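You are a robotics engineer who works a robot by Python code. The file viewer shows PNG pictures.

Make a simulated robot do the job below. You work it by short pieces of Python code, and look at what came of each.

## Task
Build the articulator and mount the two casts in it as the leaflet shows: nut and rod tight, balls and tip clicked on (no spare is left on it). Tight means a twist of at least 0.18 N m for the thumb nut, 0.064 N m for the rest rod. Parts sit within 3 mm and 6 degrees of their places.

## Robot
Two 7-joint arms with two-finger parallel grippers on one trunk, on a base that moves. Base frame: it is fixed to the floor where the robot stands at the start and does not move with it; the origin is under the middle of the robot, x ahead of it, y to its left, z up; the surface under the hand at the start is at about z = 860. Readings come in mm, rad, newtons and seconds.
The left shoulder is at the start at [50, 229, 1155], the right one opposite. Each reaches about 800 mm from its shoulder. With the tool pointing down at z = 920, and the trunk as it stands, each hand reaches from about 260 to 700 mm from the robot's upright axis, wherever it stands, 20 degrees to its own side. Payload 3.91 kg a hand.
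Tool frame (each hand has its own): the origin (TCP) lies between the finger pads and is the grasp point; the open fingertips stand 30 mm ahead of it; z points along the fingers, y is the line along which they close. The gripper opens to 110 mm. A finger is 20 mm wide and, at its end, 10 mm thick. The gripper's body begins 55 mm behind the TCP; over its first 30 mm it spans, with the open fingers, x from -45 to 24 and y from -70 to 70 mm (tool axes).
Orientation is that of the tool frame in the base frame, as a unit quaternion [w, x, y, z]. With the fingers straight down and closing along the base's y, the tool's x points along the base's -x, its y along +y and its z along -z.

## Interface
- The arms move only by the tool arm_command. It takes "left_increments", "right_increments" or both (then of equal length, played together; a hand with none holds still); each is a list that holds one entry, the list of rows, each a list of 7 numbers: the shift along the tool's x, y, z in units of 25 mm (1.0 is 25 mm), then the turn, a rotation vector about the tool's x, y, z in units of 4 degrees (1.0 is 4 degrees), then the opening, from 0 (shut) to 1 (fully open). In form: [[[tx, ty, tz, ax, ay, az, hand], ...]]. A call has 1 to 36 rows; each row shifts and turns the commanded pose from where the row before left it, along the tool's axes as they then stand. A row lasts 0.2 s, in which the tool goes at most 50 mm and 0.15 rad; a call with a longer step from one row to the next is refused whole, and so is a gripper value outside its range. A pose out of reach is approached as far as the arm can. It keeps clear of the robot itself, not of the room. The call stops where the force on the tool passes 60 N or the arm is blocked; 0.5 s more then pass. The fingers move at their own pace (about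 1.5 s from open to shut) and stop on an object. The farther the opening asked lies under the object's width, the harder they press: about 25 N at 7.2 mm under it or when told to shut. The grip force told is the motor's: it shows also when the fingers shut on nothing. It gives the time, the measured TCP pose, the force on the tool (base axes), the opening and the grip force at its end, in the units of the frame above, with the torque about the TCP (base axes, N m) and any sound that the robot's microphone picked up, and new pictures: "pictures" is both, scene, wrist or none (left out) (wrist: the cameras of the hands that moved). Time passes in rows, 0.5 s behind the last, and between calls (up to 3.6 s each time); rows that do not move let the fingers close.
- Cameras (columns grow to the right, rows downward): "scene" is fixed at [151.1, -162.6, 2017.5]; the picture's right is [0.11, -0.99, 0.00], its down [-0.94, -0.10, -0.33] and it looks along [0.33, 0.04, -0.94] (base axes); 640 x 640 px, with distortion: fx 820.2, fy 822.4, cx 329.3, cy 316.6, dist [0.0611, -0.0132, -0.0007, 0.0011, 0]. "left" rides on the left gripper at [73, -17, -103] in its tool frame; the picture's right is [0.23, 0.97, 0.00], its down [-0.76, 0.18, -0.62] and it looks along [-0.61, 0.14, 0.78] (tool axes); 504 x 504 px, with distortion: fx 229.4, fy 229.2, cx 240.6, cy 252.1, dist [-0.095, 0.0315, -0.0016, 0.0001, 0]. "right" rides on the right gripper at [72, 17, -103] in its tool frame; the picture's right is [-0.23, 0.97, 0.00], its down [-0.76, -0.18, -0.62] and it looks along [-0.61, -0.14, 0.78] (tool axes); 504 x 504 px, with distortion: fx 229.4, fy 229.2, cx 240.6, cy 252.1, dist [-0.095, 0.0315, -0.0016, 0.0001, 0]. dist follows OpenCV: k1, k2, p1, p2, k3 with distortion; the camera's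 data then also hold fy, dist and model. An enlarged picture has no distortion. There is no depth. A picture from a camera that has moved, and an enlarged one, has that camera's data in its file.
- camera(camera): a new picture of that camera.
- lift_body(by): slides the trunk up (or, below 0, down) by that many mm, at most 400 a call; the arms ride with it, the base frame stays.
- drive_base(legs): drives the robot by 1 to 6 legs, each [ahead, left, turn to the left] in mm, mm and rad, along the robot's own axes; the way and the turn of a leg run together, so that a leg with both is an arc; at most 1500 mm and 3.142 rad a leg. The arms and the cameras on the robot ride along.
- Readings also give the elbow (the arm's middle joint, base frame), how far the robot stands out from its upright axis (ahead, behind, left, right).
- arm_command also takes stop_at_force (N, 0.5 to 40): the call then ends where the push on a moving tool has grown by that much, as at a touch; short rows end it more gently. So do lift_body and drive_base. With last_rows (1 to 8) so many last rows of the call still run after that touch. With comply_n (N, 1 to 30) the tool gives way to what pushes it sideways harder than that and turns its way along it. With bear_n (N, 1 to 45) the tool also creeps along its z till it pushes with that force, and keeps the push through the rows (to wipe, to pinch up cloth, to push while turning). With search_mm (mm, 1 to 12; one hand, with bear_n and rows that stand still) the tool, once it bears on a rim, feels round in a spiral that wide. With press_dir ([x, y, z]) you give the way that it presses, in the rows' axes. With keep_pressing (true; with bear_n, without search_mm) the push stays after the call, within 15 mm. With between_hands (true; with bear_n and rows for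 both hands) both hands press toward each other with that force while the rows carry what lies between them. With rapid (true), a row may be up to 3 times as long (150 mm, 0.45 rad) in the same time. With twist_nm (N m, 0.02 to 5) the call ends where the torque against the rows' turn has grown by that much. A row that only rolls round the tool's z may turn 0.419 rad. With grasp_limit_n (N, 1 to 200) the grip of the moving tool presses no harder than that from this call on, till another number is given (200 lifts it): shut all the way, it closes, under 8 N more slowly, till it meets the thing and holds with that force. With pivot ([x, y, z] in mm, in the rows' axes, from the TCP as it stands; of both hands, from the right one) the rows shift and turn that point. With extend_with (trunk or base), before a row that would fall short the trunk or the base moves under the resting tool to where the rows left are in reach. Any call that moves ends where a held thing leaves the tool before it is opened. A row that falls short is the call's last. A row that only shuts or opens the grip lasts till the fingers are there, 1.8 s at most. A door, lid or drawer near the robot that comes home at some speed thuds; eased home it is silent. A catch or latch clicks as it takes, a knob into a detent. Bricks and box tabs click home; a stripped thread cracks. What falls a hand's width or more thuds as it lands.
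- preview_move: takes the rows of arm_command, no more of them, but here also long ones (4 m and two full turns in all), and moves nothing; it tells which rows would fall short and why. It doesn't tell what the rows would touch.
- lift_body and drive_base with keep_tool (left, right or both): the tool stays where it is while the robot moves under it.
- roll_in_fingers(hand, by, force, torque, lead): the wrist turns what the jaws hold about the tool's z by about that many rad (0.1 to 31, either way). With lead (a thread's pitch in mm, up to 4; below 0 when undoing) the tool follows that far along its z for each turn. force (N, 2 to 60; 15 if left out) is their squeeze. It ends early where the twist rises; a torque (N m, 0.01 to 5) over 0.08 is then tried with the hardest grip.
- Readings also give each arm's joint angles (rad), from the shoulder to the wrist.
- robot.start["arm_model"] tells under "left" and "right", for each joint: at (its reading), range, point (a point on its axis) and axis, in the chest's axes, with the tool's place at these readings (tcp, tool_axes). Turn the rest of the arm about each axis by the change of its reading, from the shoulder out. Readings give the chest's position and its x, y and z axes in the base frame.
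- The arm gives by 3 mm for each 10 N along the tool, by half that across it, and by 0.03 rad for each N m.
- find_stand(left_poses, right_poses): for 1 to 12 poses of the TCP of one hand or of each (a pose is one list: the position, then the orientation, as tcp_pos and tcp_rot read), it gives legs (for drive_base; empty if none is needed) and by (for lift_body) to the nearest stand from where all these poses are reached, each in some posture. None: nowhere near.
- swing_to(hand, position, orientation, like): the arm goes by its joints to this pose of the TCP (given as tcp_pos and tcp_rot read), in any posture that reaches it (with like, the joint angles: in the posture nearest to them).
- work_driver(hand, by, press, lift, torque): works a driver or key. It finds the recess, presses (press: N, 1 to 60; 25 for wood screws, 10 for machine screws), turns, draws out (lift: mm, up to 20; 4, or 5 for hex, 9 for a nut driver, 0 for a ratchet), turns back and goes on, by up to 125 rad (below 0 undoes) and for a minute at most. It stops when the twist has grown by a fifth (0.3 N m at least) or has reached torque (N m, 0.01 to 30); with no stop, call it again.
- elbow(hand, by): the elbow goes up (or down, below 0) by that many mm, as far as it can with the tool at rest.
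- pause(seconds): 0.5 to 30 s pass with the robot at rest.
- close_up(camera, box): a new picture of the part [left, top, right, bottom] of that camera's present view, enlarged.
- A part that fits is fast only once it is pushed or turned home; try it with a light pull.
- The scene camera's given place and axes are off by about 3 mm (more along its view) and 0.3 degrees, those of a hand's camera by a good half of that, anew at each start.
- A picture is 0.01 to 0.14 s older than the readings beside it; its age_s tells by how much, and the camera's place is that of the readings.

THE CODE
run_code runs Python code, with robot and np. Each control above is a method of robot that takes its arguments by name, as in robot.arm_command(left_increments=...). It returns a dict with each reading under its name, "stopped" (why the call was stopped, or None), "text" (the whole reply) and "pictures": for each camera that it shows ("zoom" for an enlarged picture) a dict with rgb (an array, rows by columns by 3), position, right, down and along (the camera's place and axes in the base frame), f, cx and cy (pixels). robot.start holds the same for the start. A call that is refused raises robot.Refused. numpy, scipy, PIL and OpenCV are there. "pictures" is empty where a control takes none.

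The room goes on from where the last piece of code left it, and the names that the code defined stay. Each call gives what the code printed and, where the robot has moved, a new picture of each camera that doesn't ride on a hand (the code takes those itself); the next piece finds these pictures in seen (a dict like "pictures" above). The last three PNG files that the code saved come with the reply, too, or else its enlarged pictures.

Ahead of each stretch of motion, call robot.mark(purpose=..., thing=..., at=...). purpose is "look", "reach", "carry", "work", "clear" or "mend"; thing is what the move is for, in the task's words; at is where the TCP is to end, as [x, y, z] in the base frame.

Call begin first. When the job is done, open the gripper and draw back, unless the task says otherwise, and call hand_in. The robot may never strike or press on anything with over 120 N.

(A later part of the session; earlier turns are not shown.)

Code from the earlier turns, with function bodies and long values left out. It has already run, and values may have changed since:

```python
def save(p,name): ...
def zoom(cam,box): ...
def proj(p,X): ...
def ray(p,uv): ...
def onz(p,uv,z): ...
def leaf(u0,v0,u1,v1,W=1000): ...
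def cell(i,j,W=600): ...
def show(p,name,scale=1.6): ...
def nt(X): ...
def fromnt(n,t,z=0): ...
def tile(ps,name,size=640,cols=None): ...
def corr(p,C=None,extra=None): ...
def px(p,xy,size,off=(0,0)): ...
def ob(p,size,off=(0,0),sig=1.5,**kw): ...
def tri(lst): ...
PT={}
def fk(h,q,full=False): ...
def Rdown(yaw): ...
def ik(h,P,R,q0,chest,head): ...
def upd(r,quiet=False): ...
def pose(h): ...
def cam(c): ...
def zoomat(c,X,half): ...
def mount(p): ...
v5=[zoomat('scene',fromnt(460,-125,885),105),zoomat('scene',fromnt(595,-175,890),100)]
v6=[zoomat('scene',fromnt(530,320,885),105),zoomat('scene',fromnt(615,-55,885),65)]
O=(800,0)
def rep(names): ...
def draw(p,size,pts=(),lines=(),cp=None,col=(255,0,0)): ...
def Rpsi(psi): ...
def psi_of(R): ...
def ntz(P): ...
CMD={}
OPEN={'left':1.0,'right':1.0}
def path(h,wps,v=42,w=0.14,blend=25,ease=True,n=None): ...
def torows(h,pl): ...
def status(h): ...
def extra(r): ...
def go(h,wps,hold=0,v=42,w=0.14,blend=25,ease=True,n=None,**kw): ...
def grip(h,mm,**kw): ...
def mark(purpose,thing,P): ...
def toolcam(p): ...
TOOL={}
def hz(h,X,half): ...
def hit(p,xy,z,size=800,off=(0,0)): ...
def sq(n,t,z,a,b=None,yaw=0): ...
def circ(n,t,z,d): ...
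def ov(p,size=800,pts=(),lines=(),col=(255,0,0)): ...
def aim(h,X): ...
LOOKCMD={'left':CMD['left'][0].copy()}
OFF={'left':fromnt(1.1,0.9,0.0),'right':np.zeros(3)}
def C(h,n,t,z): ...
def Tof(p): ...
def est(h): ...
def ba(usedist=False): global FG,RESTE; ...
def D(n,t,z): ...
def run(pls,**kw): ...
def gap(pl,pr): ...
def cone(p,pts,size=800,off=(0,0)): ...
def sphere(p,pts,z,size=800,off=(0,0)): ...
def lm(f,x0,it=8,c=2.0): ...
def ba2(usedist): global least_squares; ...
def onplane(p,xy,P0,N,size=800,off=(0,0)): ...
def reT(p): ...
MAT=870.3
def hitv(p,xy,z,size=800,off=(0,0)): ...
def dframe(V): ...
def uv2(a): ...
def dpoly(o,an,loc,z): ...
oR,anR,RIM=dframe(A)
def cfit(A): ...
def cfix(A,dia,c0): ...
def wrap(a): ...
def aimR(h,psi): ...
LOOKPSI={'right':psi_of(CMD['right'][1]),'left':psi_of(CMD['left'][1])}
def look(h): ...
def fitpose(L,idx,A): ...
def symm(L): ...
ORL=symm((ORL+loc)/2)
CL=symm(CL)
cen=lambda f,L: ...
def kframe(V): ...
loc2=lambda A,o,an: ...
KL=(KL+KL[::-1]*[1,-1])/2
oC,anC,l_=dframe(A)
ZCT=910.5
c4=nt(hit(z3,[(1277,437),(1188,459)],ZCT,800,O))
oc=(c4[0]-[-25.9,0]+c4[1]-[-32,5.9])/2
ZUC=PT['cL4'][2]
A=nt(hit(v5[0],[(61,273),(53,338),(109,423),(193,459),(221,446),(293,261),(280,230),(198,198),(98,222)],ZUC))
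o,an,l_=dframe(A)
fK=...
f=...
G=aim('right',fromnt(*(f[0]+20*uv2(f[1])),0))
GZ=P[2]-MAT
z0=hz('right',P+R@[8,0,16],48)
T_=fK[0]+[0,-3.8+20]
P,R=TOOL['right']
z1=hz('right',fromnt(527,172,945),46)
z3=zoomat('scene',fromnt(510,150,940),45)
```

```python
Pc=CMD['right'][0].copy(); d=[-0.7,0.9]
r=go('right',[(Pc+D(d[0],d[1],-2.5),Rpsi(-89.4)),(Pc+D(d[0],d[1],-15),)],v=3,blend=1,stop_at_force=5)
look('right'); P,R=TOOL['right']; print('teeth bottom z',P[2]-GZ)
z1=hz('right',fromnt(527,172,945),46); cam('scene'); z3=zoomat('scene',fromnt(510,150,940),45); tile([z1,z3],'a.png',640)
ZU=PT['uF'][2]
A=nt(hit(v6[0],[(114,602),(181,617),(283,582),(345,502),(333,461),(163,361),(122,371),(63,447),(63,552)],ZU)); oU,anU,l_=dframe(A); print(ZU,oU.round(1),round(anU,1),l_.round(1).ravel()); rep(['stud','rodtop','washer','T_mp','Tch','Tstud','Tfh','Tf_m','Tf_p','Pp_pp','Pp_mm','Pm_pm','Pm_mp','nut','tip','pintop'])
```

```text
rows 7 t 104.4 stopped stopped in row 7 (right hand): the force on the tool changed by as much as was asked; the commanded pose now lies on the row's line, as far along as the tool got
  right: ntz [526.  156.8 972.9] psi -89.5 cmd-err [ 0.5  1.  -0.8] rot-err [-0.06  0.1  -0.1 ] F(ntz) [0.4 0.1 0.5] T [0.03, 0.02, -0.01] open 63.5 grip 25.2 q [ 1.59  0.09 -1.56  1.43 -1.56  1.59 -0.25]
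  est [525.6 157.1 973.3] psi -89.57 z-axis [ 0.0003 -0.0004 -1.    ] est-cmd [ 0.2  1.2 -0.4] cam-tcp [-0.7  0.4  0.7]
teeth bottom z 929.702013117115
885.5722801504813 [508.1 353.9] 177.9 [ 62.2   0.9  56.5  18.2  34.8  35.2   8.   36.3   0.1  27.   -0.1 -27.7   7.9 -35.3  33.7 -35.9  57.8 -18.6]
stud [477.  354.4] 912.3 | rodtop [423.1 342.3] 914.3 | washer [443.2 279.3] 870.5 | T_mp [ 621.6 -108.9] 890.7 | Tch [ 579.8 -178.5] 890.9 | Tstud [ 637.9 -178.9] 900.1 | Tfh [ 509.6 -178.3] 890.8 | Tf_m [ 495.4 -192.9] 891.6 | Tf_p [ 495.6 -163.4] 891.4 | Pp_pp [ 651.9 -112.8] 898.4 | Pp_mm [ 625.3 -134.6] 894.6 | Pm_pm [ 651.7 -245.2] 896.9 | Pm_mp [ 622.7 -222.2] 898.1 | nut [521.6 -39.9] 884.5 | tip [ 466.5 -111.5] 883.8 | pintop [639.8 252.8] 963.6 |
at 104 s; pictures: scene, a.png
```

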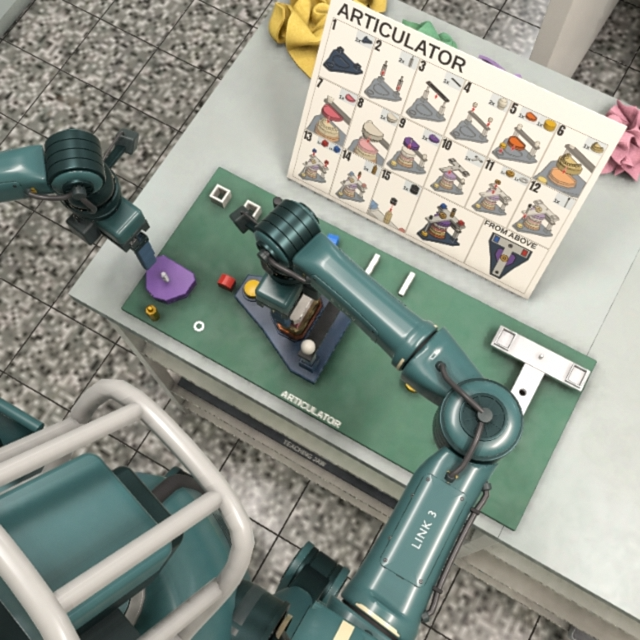

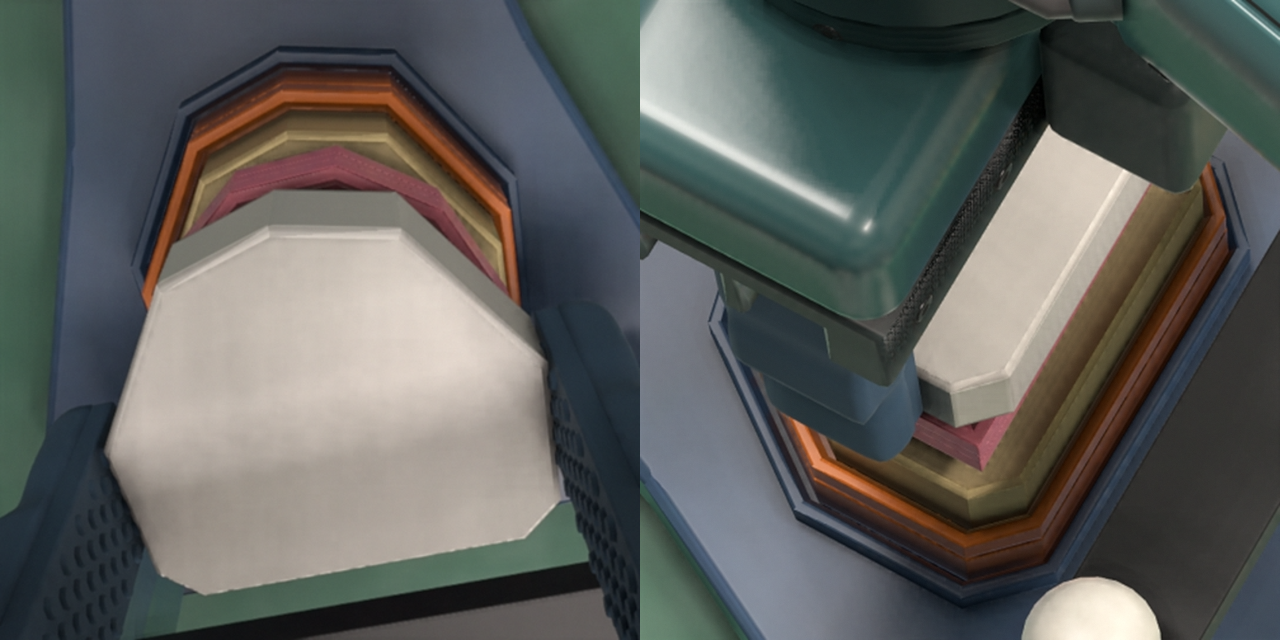

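```python
mark('clear','upper cast',fromnt(527,157,1015))
grip('right',80)
P=CMD['right'][0].copy()
pr=path('right',[(P+D(0,0,48),),(C('right',575,-50,1020),Rpsi(-35),50),(C('right',605,-178.5,990),Rpsi(-3)),(C('right',605,-178.5,955),Rpsi(0))],blend=18)
G=oU+24*uv2(anU)
pl=path('left',[(C('left',*G,985),Rpsi(anU),88),(C('left',*G,955),)],blend=14,v=14)
pl=[(CMD['left'][0],CMD['left'][1],OPEN['left'])]*(len(pr)-len(pl))+pl
print(gap(pl,pr))
mark('reach','upper plate',fromnt(*G,903))
run({'left':pl,'right':pr})
look('left'); look('right')
z1=hz('left',fromnt(*(oU+30*uv2(anU)),888),52); z2=hz('right',fromnt(600,-178.5,890),90); cam('scene'); z3=zoomat('scene',fromnt(527,150,950),75)
tile([ov(z1,lines=[dpoly(oU,anU,ORL,ZU)]),z2],'a.png',800); tile([ov(z3,lines=[dpoly(fK[0]-[0,3.8],90.5,CL,957.3)])],'b.png',800)
```

```text
rows 1 t 104.9 stopped None
  >> right_mean force: [0.18, -0.51, 0.28]
  right: ntz [526.  156.8 972.8] psi -89.5 cmd-err [ 0.6  0.9 -0.9] rot-err [-0.06  0.1  -0.1 ] F(ntz) [-0.7 -0.2 -0.5] T [0.05, 0.01, -0.03] open 80.2 grip 0.1 q [ 1.59  0.09 -1.56  1.43 -1.56  1.59 -0.25]
150
rows 15 t 108.4 stopped None
  left: ntz [483.9 354.4 953.7] psi 177.7 cmd-err [ 1.4  0.  -0.3] rot-err [ 0.11 -0.03 -0.2 ] F(ntz) [-0.4  0.5 -0.6] T [-0.01, -0.01, -0.01] open 88.7 grip 0.1 q [ 1.69  1.03 -1.74  2.02 -1.54  1.49  0.95]
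  right: ntz [ 603.7 -178.7  954.9] psi -0.0 cmd-err [ 0.2  1.1 -0.9] rot-err [ 0.22 -0.05 -0.04] F(ntz) [ 1.2 -0.2 -1.4] T [-0.02, -0.01, -0.02] open 50.5 grip 0.0 q [ 1.5   0.83 -1.49  1.44 -1.62  1.6  -2.53]
  est [484.4 354.1 953.9] psi 177.73 z-axis [-0.001   0.0022 -1.    ] est-cmd [ 1.9 -0.2 -0.1] cam-tcp [ 0.9 -0.5  0.4]
  est [ 603.7 -179.3  955. ] psi -0.11 z-axis [-0.0013  0.0038 -1.    ] est-cmd [ 0.2  0.5 -0.8] cam-tcp [-0.1 -1.2  0.1]
at 108 s; pictures: scene, a.png, b.png
```

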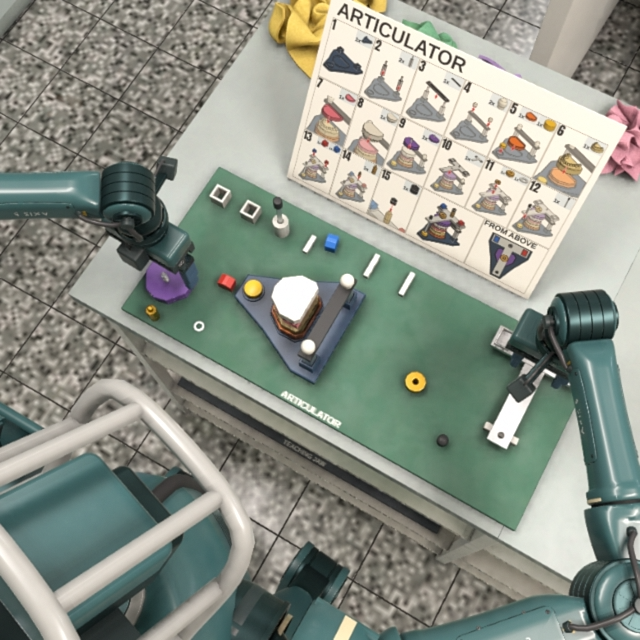

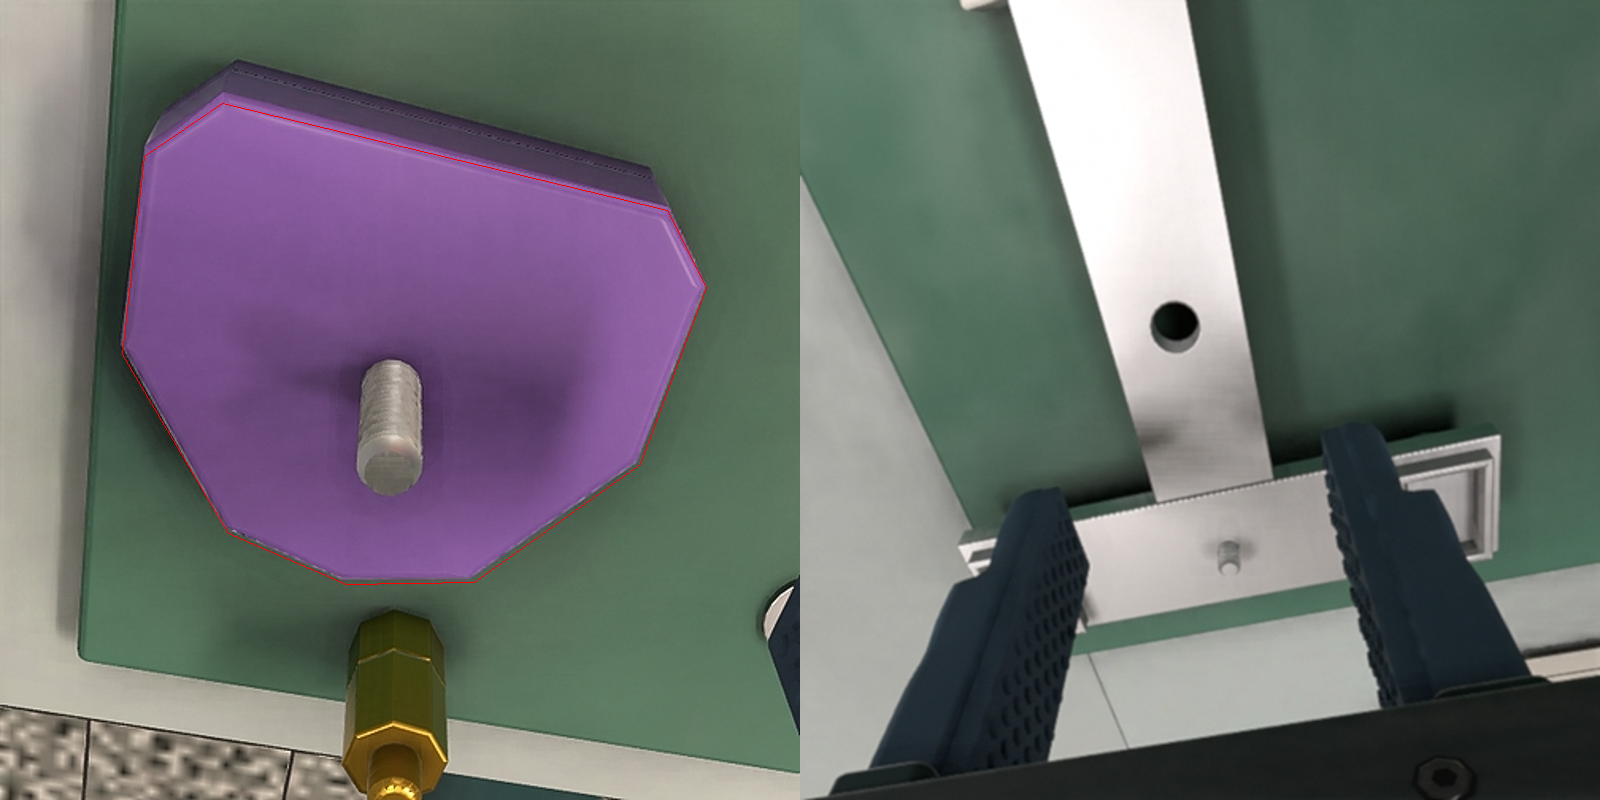

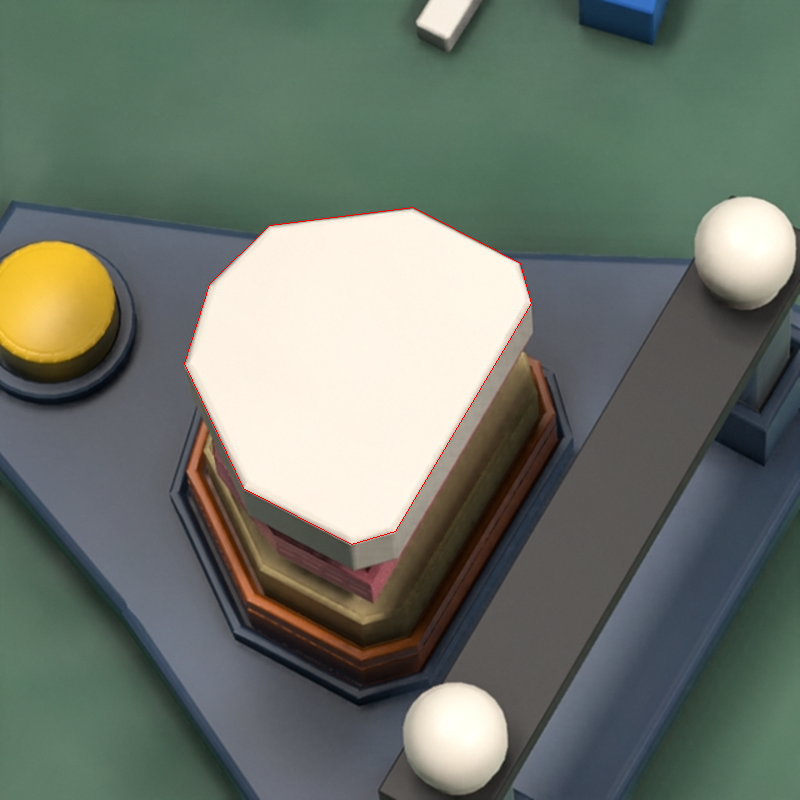

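```python
f=fitpose(ORL,list(range(9)),nt(hit(z1,[(345,580),(474,578),(637,461),(705,284),(668,204),(224,93),(145,146),(121,346),(228,528)],885.0))); print(f)
print('stud',loc2(nt(hit(z1,(389,470),912.3)),f[0],f[1]).round(1),'dia',np.linalg.norm(np.diff(hit(z1,[(357,458),(423,458)],910),axis=0)).round(1))
zTa=hz('right',fromnt(615,-140,888),38); zTb=hz('right',fromnt(560,-178.5,890),65); zT=z2; TT=TOOL['right']
G=aim('left',fromnt(*(f[0]+24*uv2(f[1])),0)); G[2]=MAT+3.5+30-0.2
go('left',[(G,aimR('left',f[1]),86)],v=18)
grip('left',0)
look('left'); P,R=TOOL['left']; GZ=P[2]-MAT; print(GZ)
P=CMD['left'][0].copy(); oUC=fK[0]-[0,3.8]; T_=oUC+[0,-(ORL[0,0]-CL[0,0])/2+24]; print(T_)
OFF['left']=D(1.0,0.0,0.4)
mark('carry','upper plate',fromnt(*T_,987))
go('left',[(P+D(0,0,60),None,0),(C('left',505,275,1015),Rpsi(135)),(C('left',*T_,1015),Rpsi(92)),(C('left',*T_,997),Rpsi(90.7))],blend=20)
look('left'); P,R=TOOL['left']
z1=hz('left',fromnt(527.5,155,965),52); cam('scene'); z3=zoomat('scene',fromnt(515,140,960),50)
tile([ov(z1,lines=[dpoly(oUC,90.5,CL,957.3),dpoly(nt(P)-24*uv2(psi_of(R)),psi_of(R),ORL,P[2]-GZ+14.7),sq(471.6,105.5,902.5,22.4),sq(581.6,105.5,902.5,22.4)]),z3],'a.png',800)
tile([zTa,zTb],'b.png',800)
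```

```text
(array([508.66322332, 353.88141579]), np.float64(177.54426852726868), array([ 0.2,  0.1,  0.1,  0.3,  0.1, -0.2,  0.1, -0.1, -0.2,  0. , -0.2,  0. , -0.2, -0.1, -0. , -0.2,  0.1,  0.1]))
stud [28.7 -0.6] dia 7.8
rows 5 t 109.7 stopped None
  left: ntz [483.9 354.8 905.3] psi 177.7 cmd-err [ 1.1 -0.4  1.7] rot-err [ 0.14  0.09 -0.01] F(ntz) [ 0.4 -0.1 -0.2] T [-0.01, 0.0, 0.01] open 85.8 grip 0.0 q [ 1.6   1.02 -1.8   2.01 -1.64  1.38  0.96]
rows 1 t 110.8 stopped None
  >> left_mean force: [0.03, -0.06, -0.06]
  left: ntz [482.3 355.6 905.1] psi 177.7 cmd-err [-0.5  0.5  1.5] rot-err [ 0.03  0.11 -0.01] F(ntz) [-0.7  0.4 -0.3] T [0.0, 0.02, 0.0] open 70.5 grip 25.0 q [ 1.6   1.02 -1.8   2.01 -1.64  1.38  0.96]
  est [482.8 355.4 905.6] psi 177.72 z-axis [-0.0027  0.     -1.    ] est-cmd [-0.   0.3  2. ] cam-tcp [ 0.9 -0.4  1.1]
35.34894258120437
[527.67075967 156.69737601]
rows 15 t 114.3 stopped None
  left: ntz [526.3 156.9 996.9] psi 90.4 cmd-err [-0.4  0.2  0.3] rot-err [-0.06  0.1  -0.3 ] F(ntz) [ 0.   1.  -0.4] T [0.04, -0.03, 0.0] open 70.5 grip 25.0 q [ 1.7   0.4  -1.62  1.66 -1.45  1.56 -0.29]
  est [527.5 156.4 997.4] psi 90.39 z-axis [-0.0017 -0.0022 -1.    ] est-cmd [ 0.8 -0.3  0.8] cam-tcp [ 2.4 -0.9  1.1]
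at 114 s; pictures: scene, a.png, b.png
```

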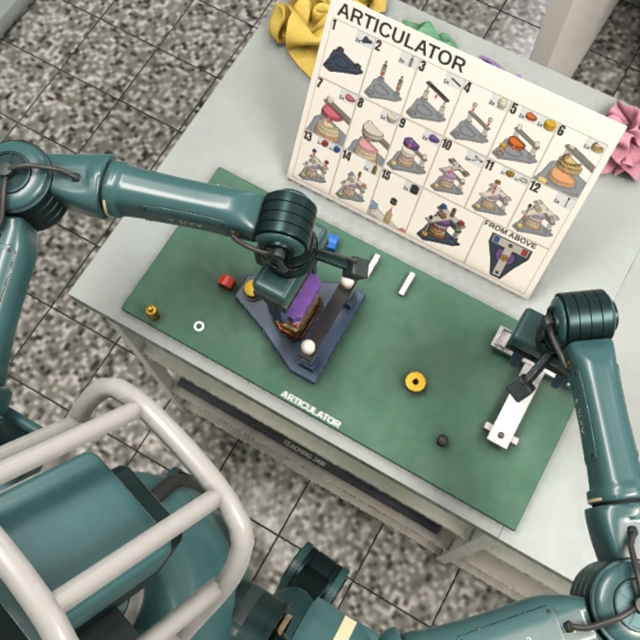

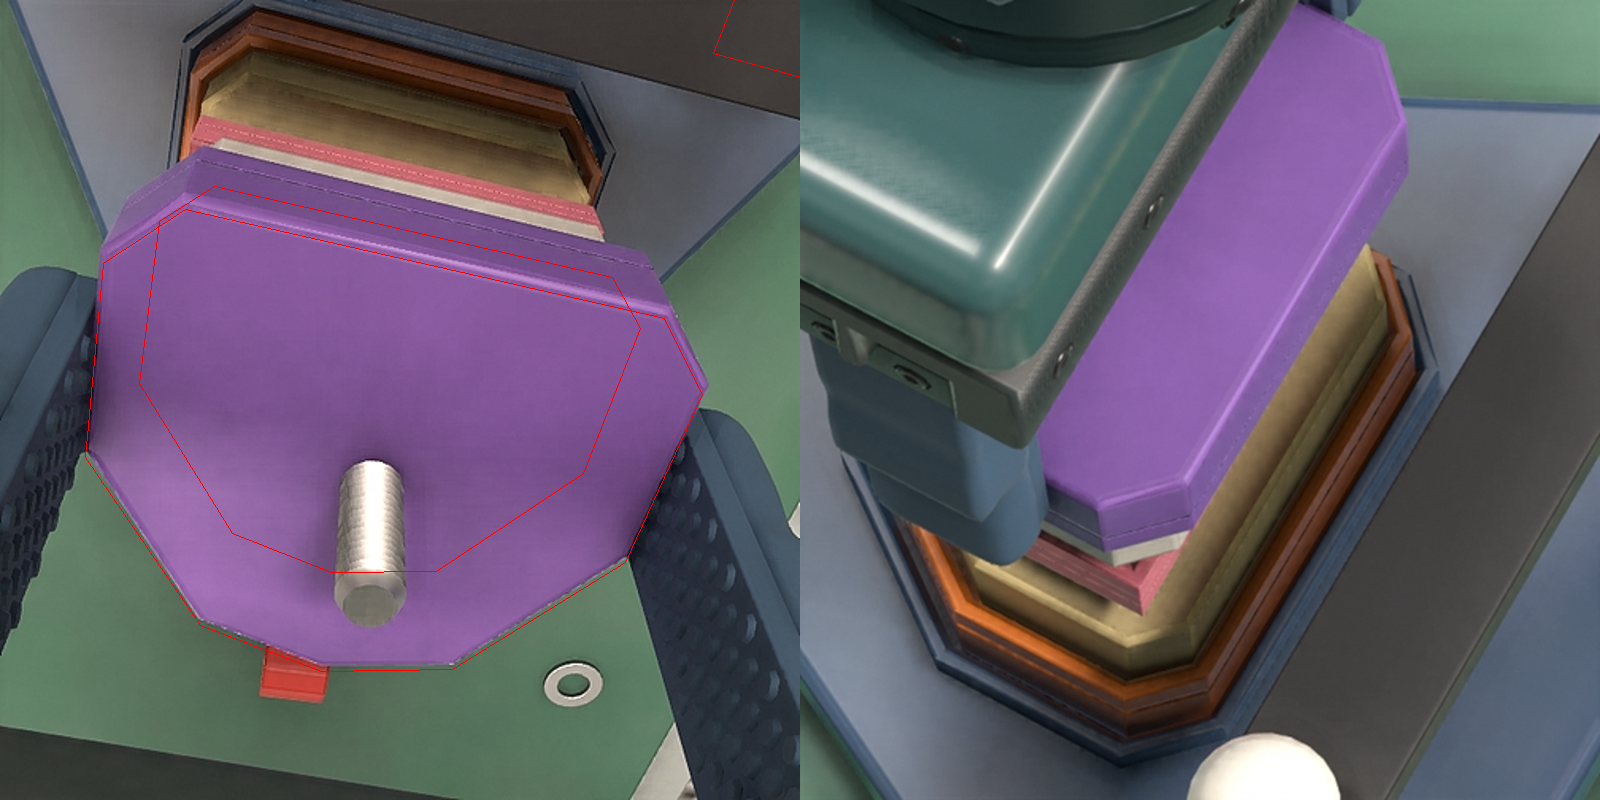

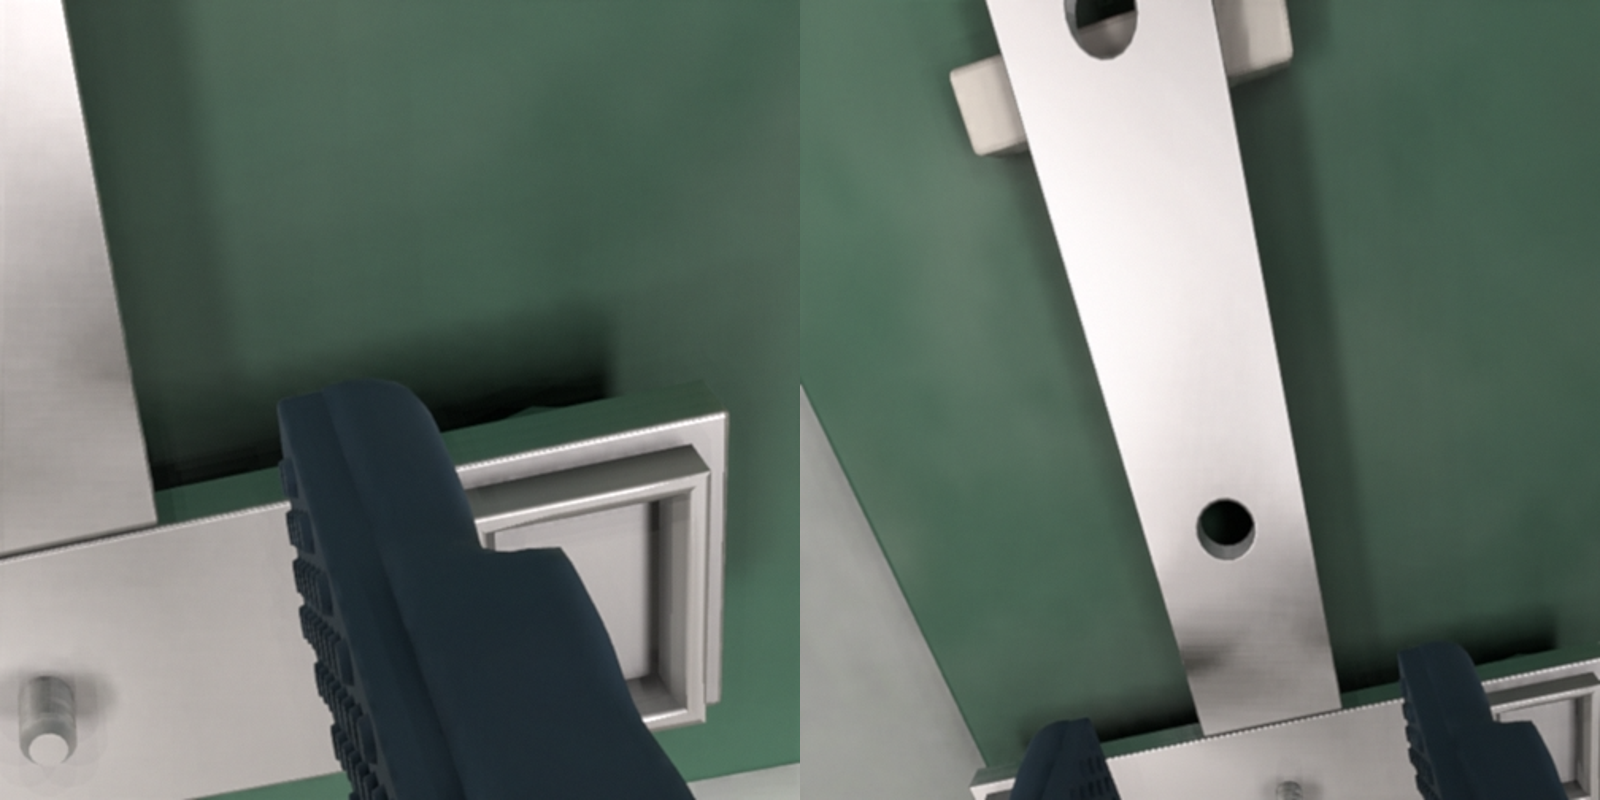

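```python
for dz in(-2,0,2):
    zt_=P[2]-GZ+14.7+dz
    f=fitpose(ORL,[0,1,2,3,4,5,6,7,8],nt(hit(z1,[(325,663),(455,663),(626,557),(709,385),(668,304),(187,194),(102,250),(84,452),(198,617)],zt_))); print(dz,f[0].round(1),round(f[1],1),np.abs(f[2]).mean().round(2))
    fb=fitpose(ORL,[3,4,5],nt(hit(z3,[(1104,552),(1195,527),(1408,170)],zt_-14.7,800,O))); print('   scene',fb[0].round(1),round(fb[1],1),fb[2])
print('pink by hand',nt(hit(z1,[(201,117),(597,207)],922)).round(1).ravel(),' by scene',nt(hit(z3,(1145,615),922,800,O)).round(1),'model',nt(dpoly(fK[0],fK[1],KL,922))[[4,3]].round(1).ravel())
print('rim by hand',nt(hit(z1,[(183,41),(616,152)],886.7)).round(1).ravel(),'model',nt(dpoly(oR,anR,RIM,922))[[6,3]].round(1).ravel())
# T arm thickness
for zb in(882,883,884,885): print(zb,nt(hit(zTa,[(703,380),(156,491)],zb)).round(1).ravel(),nt(hit(zTa,[(727,411),(158,524)],890.6)).round(1).ravel())
```

```text
-2 [527.5 132.3] 90.3 0.53
   scene [527.3 132.3] 90.3 [ 0.2 -0.1 -0.1  0.1 -0.1  0. ]
0 [527.8 131. ] 90.3 0.23
   scene [526.8 131.9] 90.3 [ 0.1 -0.1 -0.1  0.1  0.  -0. ]
2 [528.1 129.8] 90.3 0.4
   scene [526.2 131.5] 90.3 [ 0.1 -0.1 -0.2  0.1  0.1 -0. ]
pink by hand [559.1 139.5 497.4 138.4]  by scene [497.1 139.6] model [558.4 140.5 496.9 139.6]
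rim by hand [566.6 138.6 488.1 138.7] model [565.7 140.7 488.  139.9]
882 [ 621.8 -108.   621.2 -163.4] [ 621.2 -108.4  620.5 -163.7]
883 [ 621.3 -108.3  620.7 -163.4] [ 621.2 -108.4  620.5 -163.7]
884 [ 620.8 -108.6  620.2 -163.3] [ 621.2 -108.4  620.5 -163.7]
885 [ 620.3 -108.9  619.7 -163.3] [ 621.2 -108.4  620.5 -163.7]
at 114 s; pictures: none, as the robot has not moved
```

```python
Pc=CMD['left'][0].copy(); d=[0.6,0.7]
r=go('left',[(Pc+D(d[0],d[1],-2),Rpsi(90.8)),(Pc+D(d[0],d[1],-14),)],v=3,blend=1,stop_at_force=5)
look('left'); P,R=TOOL['left']; print('plate bottom z',P[2]-GZ)
z1=hz('left',fromnt(527.5,155,960),52); cam('scene'); z3=zoomat('scene',fromnt(515,140,955),50); tile([z1,z3],'a.png',640)
```

```text
rows 7 t 116.0 stopped stopped in row 6 (left hand): the force on the tool changed by as much as was asked; the commanded pose now lies on the row's line, as far along as the tool got
  left: ntz [527.  158.7 989.7] psi 90.5 cmd-err [-0.2  1.3  0.4] rot-err [ 0.   0.  -0.3] F(ntz) [-0.5  0.8  1. ] T [0.03, 0.0, -0.01] open 70.5 grip 24.5 q [ 1.68  0.4  -1.63  1.67 -1.47  1.54 -0.29]
  est [527.  158.2 989.6] psi 90.5 z-axis [-0.0009 -0.0004 -1.    ] est-cmd [-0.3  0.8  0.3] cam-tcp [-0.1 -1.1 -0.2]
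plate bottom z 954.2432309641825
at 116 s; pictures: scene, a.png
```

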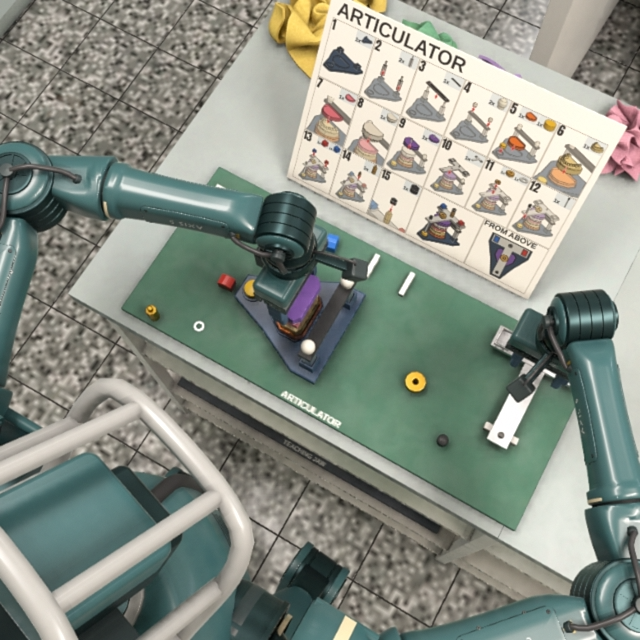

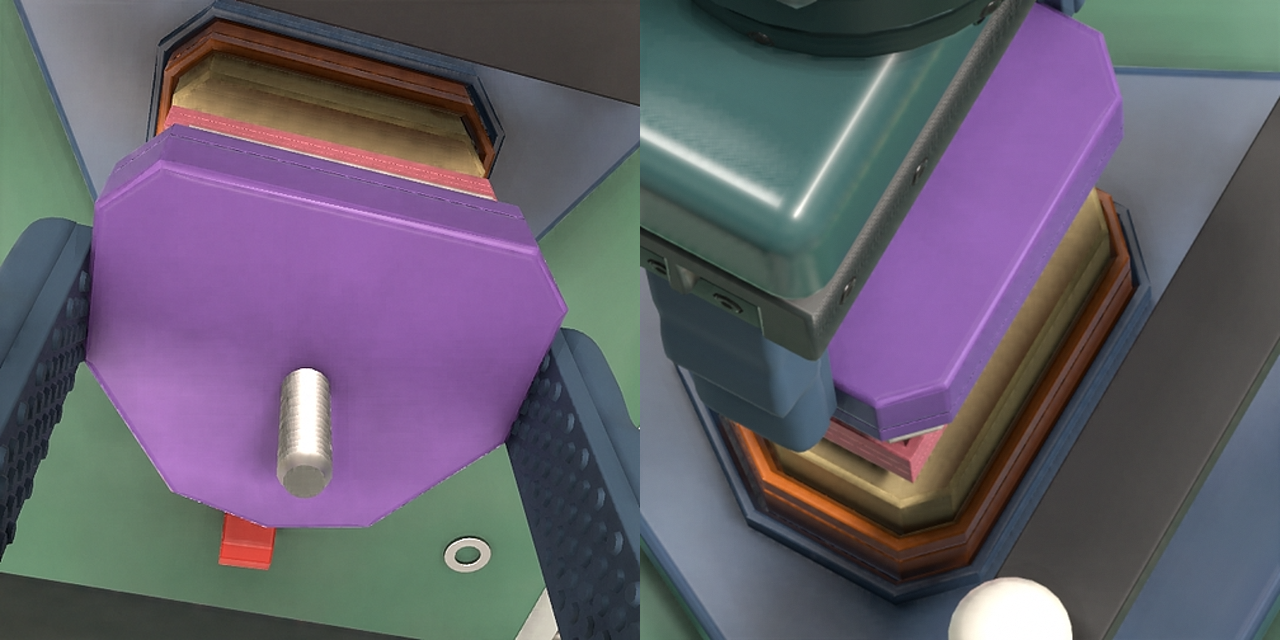

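```python
ZT=890.9
hole=nt(hit(zTb,(1226,529),ZT,800,O)); print('hole',hole.round(1),'dia',np.linalg.norm(np.diff(hit(zTb,[(1196,531),(1256,527)],ZT,800,O),axis=0)).round(1))
E=nt(hit(zTb,[(987,2),(1204,734),(1213,2),(1341,707)],ZT,800,O)); print('edges',E.round(1).ravel())
axd=(E[0]-E[1])/np.linalg.norm(E[0]-E[1])+(E[2]-E[3])/np.linalg.norm(E[2]-E[3]); anT=np.degrees(np.arctan2(axd[1],axd[0])); print(anT)
print('stud',nt(hit(zTa,(48,748),900.1)).round(1),'pocket',nt(hit(zTa,[(709,473),(705,721)],896.5)).round(1).ravel(),'cross',nt(hit(zTa,[(727,411),(720,700)],890.6)).round(1).ravel(),'front hole edge',nt(hit(zTb,[(1107,59),(1065,12),(1138,8)],ZT,800,O)).round(1).ravel())
GT=hole-25*uv2(anT); 
G=fromnt(*GT,0)+LOOKCMD['right']-TT[0]; G[2]=883.6+30+0.8
PS=LOOKPSI['right']+wrap(anT-180-psi_of(TT[1])); print(ntz(G),PS)
mark('clear','upper plate',fromnt(527,158,1035))
grip('left',84)
P=CMD['left'][0].copy()
pl=path('left',[(P+D(0,0,48),),(C('left',470,265,1030),Rpsi(45),32),(C('left',443.2,279.3,990),Rpsi(12)),(C('left',443.2,279.3,930),Rpsi(5))],blend=16)
pr=path('right',[(G,Rpsi(PS),46)],v=12)
pr=[(CMD['right'][0],CMD['right'][1],OPEN['right'])]*(len(pl)-len(pr))+pr
mark('reach','upper arm',G)
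run({'left':pl,'right':pr})
grip('right',0)
look('left'); look('right'); P,R=TOOL['right']; GZ=P[2]-ZT; print(GZ)
z1=hz('right',P+R@[25,0,23],60); z2=hz('left',fromnt(443.2,279.3,872),22); cam('scene'); z3=zoomat('scene',fromnt(527,140,965),72)
tile([ov(z1,lines=[circ(*nt(P+R@[25,0,0]),ZT,11),circ(*nt(P+R@[95,0,0]),ZT,11)]),ov(z2,lines=[circ(443.2,279.3,872,16)])],'a.png',800); tile([ov(z3,lines=[dpoly(oUC-[0,3.5],90.5,ORL,969)])],'b.png',800)
```

```text
hole [ 579.  -178.4] dia 11.2
edges [ 504.7 -192.8  619.4 -193.7  511.6 -163.   619.8 -163.7]
179.58713268308858
stud [ 638.1 -179. ] pocket [ 624.1 -111.8  652.9 -111.8] cross [ 621.2 -108.4  654.9 -108.5] front hole edge [ 513.7 -178.8  508.  -182.9  509.9 -173.1]
[ 603.77544668 -179.12150396  914.4       ] -0.3054786596242707
rows 1 t 116.5 stopped None
  >> left_mean force: [0.02, -0.17, 0.2]
  left: ntz [527.  158.7 989.6] psi 90.5 cmd-err [-0.2  1.3  0.3] rot-err [ 0.   0.  -0.3] F(ntz) [ 1.   0.4 -0.1] T [0.01, -0.01, 0.01] open 84.2 grip 0.1 q [ 1.68  0.4  -1.63  1.67 -1.47  1.54 -0.29]
rows 14 t 119.8 stopped None
  left: ntz [440.1 280.4 927.9] psi 4.6 cmd-err [-2.1  1.1 -1.7] rot-err [ 0.02  0.11 -0.37] F(ntz) [ 0.8 -0.1 -0.8] T [0.03, 0.0, 0.0] open 31.7 grip 0.1 q [ 1.51  0.88 -1.63  2.17 -1.66  1.51 -1.76]
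  right: ntz [ 603.9 -177.3  913.6] psi -0.2 cmd-err [ 0.1  1.8 -0.8] rot-err [ 0.22 -0.05  0.15] F(ntz) [-0.   0.3 -0.6] T [0.03, 0.02, -0.02] open 46.2 grip 0.1 q [ 1.44  0.82 -1.52  1.43 -1.65  1.5  -2.53]
rows 1 t 120.5 stopped None
  >> right_mean force: [-0.27, 0.12, -0.04]
  right: ntz [ 603.8 -177.2  913.6] psi -0.6 cmd-err [ 0.1  1.9 -0.8] rot-err [ 0.36  0.04 -0.32] F(ntz) [ 0.4 -1.5  0.5] T [0.01, -0.02, 0.01] open 29.6 grip 25.0 q [ 1.43  0.82 -1.52  1.43 -1.65  1.5  -2.52]
  est [440.5 280.5 928.6] psi 4.83 z-axis [-0.0032 -0.0006 -1.    ] est-cmd [-1.7  1.2 -1. ] cam-tcp [ 1.8 -0.7  0.7]
  est [ 603.4 -177.6  913.5] psi -0.59 z-axis [-0.002   0.0051 -1.    ] est-cmd [-0.4  1.5 -0.9] cam-tcp [-0.9 -0.8 -0.1]
22.63540529259774
at 121 s; pictures: scene, a.png, b.png
```

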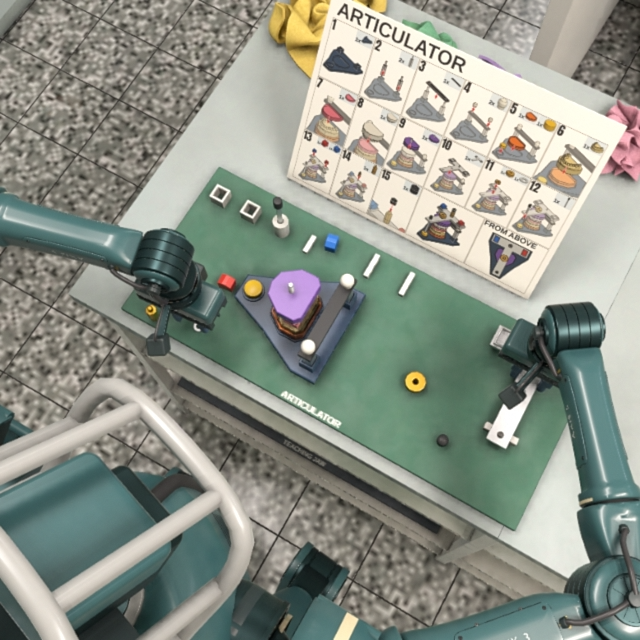

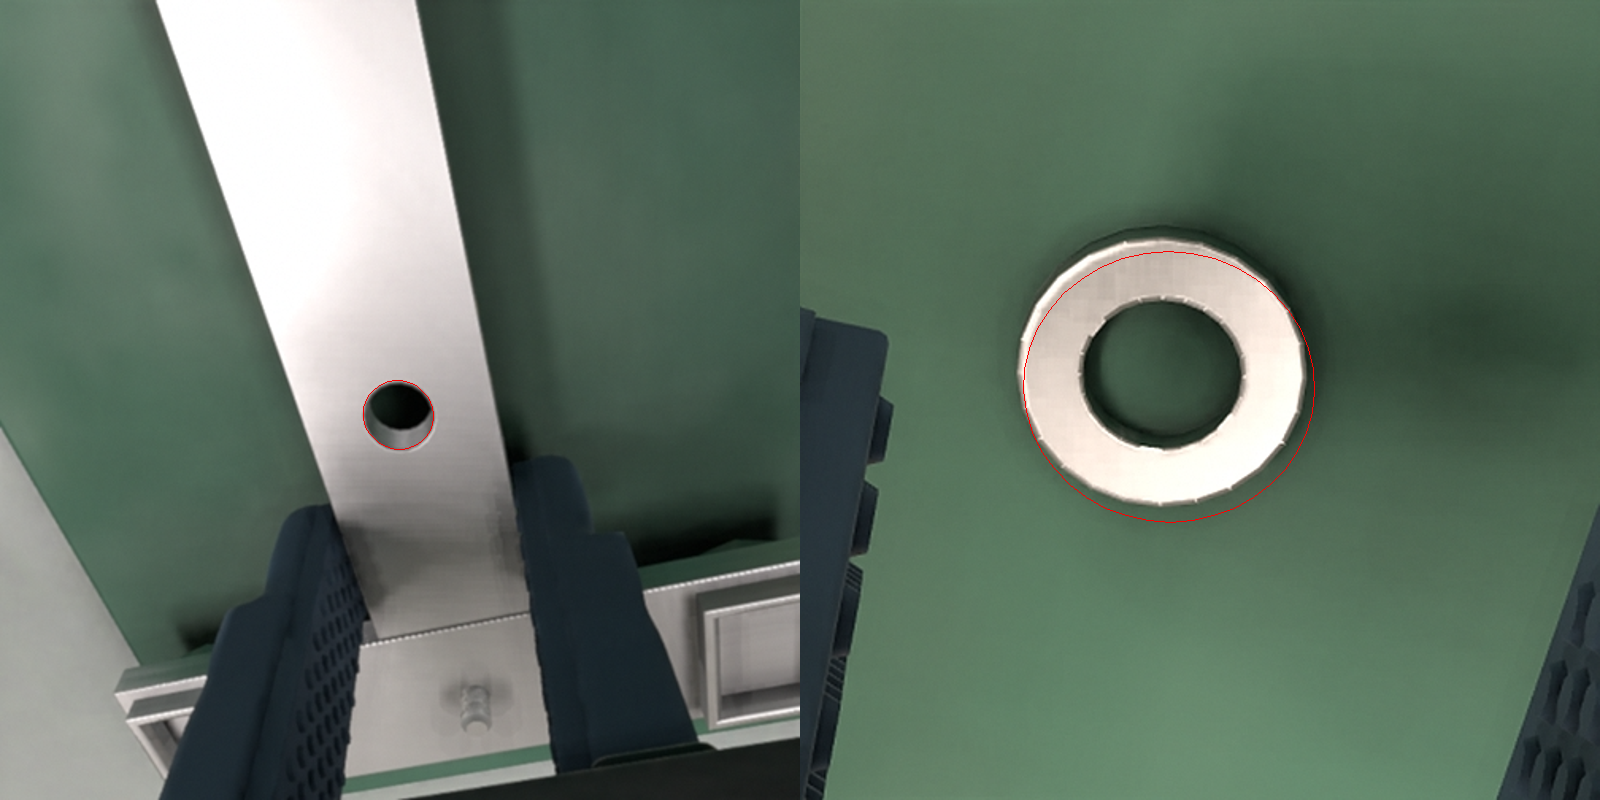

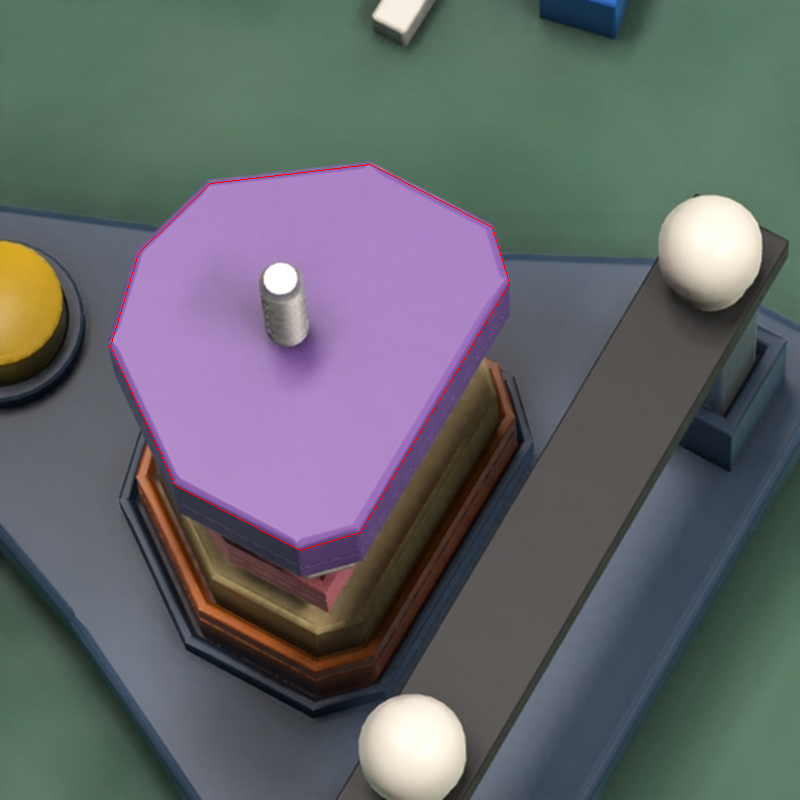

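```python
sb=nt(hit(z3,(287,326),969.5)); print('stud base',sb.round(1),[ (zz,nt(hit(z3,(281,278),zz)).round(1)) for zz in(989,992,995)])
print('balls',[ (ntz(b_).round(1),round(d_,1)) for b_,d_ in [sphere(z3,[(359,748),(466,748),(412,694),(375,786),(451,786)],961.5),sphere(z3,[(658,252),(763,252),(710,195),(710,310)],961.5)]])
cw,dw=cfit(nt(hit(z2,[(1020,372),(1306,372),(1163,240),(1163,505),(1062,277),(1264,466)],871.9,800,O))); print('washer',cw.round(1),dw,cfit(nt(hit(z2,[(1082,372),(1244,372),(1163,299),(1163,449)],871.9,800,O))))
GW=aim('left',fromnt(*cw,0)); WZ=LOOKCMD['left'][2]-TOOL['left'][0][2]
T_=np.array([527,164-25.]); P=CMD['right'][0].copy()
pr=path('right',[(P+D(0,0,70),None,0),(C('right',585,-120,1030),Rpsi(-30)),(C('right',535,20,1042),Rpsi(-86)),(C('right',*T_,1042),Rpsi(-90)),(C('right',*T_,1031),)],blend=22)
tips=np.array([ntz(p_+R_@[109,0,26]) for p_,R_,_ in pr]); print(tips.round())
mark('carry','upper arm',fromnt(*T_,1000))
run({'right':pr})
look('right'); P,R=TOOL['right']
z1=hz('right',fromnt(527,164,998),26); z2=hz('right',fromnt(527,125,985),85); cam('scene'); z3=zoomat('scene',fromnt(500,130,985),70)
tile([ov(z1,lines=[circ(*sb,992,5.7),circ(*nt(P+R@[25,0,0]),P[2]-GZ,11),dpoly(oUC-[0,3.5],90.5,ORL,969)]),ov(z2,lines=[dpoly(oUC-[0,3.5],90.5,ORL,969)],pts=[fromnt(471.3,105.3,961.5),fromnt(580.8,105.5,961.5)])],'a.png',800); tile([z3],'b.png',700)
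```

```text
stud base [528. 164.] [(989, array([529.4, 164.8])), (992, array([528.4, 164.1])), (995, array([527.5, 163.4]))]
balls [(array([471.9, 105.7, 961.5]), np.float64(19.1)), (array([580.8, 105.5, 961.5]), np.float64(20.1))]
washer [442.5 278.7] 15.633557532070016 (array([442.4627122 , 278.69941529]), np.float64(8.855613320490528))
[[ 495. -179.  911.]
 [ 494. -177.  950.]
 [ 491. -153.  969.]
 [ 488. -123.  981.]
 [ 488.  -93.  993.]
 [ 489.  -63. 1003.]
 [ 491.  -32. 1007.]
 [ 494.   -1. 1008.]
 [ 498.   28. 1010.]
 [ 504.   56. 1012.]
 [ 511.   82. 1013.]
 [ 518.  106. 1015.]
 [ 527.  128. 1016.]
 [ 526.  169. 1017.]
 [ 526.  210. 1017.]
 [ 526.  241. 1017.]
 [ 526.  247. 1006.]]
rows 17 t 124.4 stopped None
  right: ntz [ 528.   138.1 1032. ] psi -89.8 cmd-err [2.5 0.4 0.2] rot-err [ 0.28 -0.22  0.24] F(ntz) [-0.7  0.7 -3.1] T [0.02, 0.05, 0.0] open 29.6 grip 25.3 q [ 1.66  0.15 -1.48  1.46 -1.49  1.68 -0.26]
  est [ 527.2  137.1 1032.8] psi -89.83 z-axis [ 0.0025  0.0059 -1.    ] est-cmd [ 1.7 -0.6  1. ] cam-tcp [-1.7 -2.1  1.6]
at 124 s; pictures: scene, a.png, b.png
```

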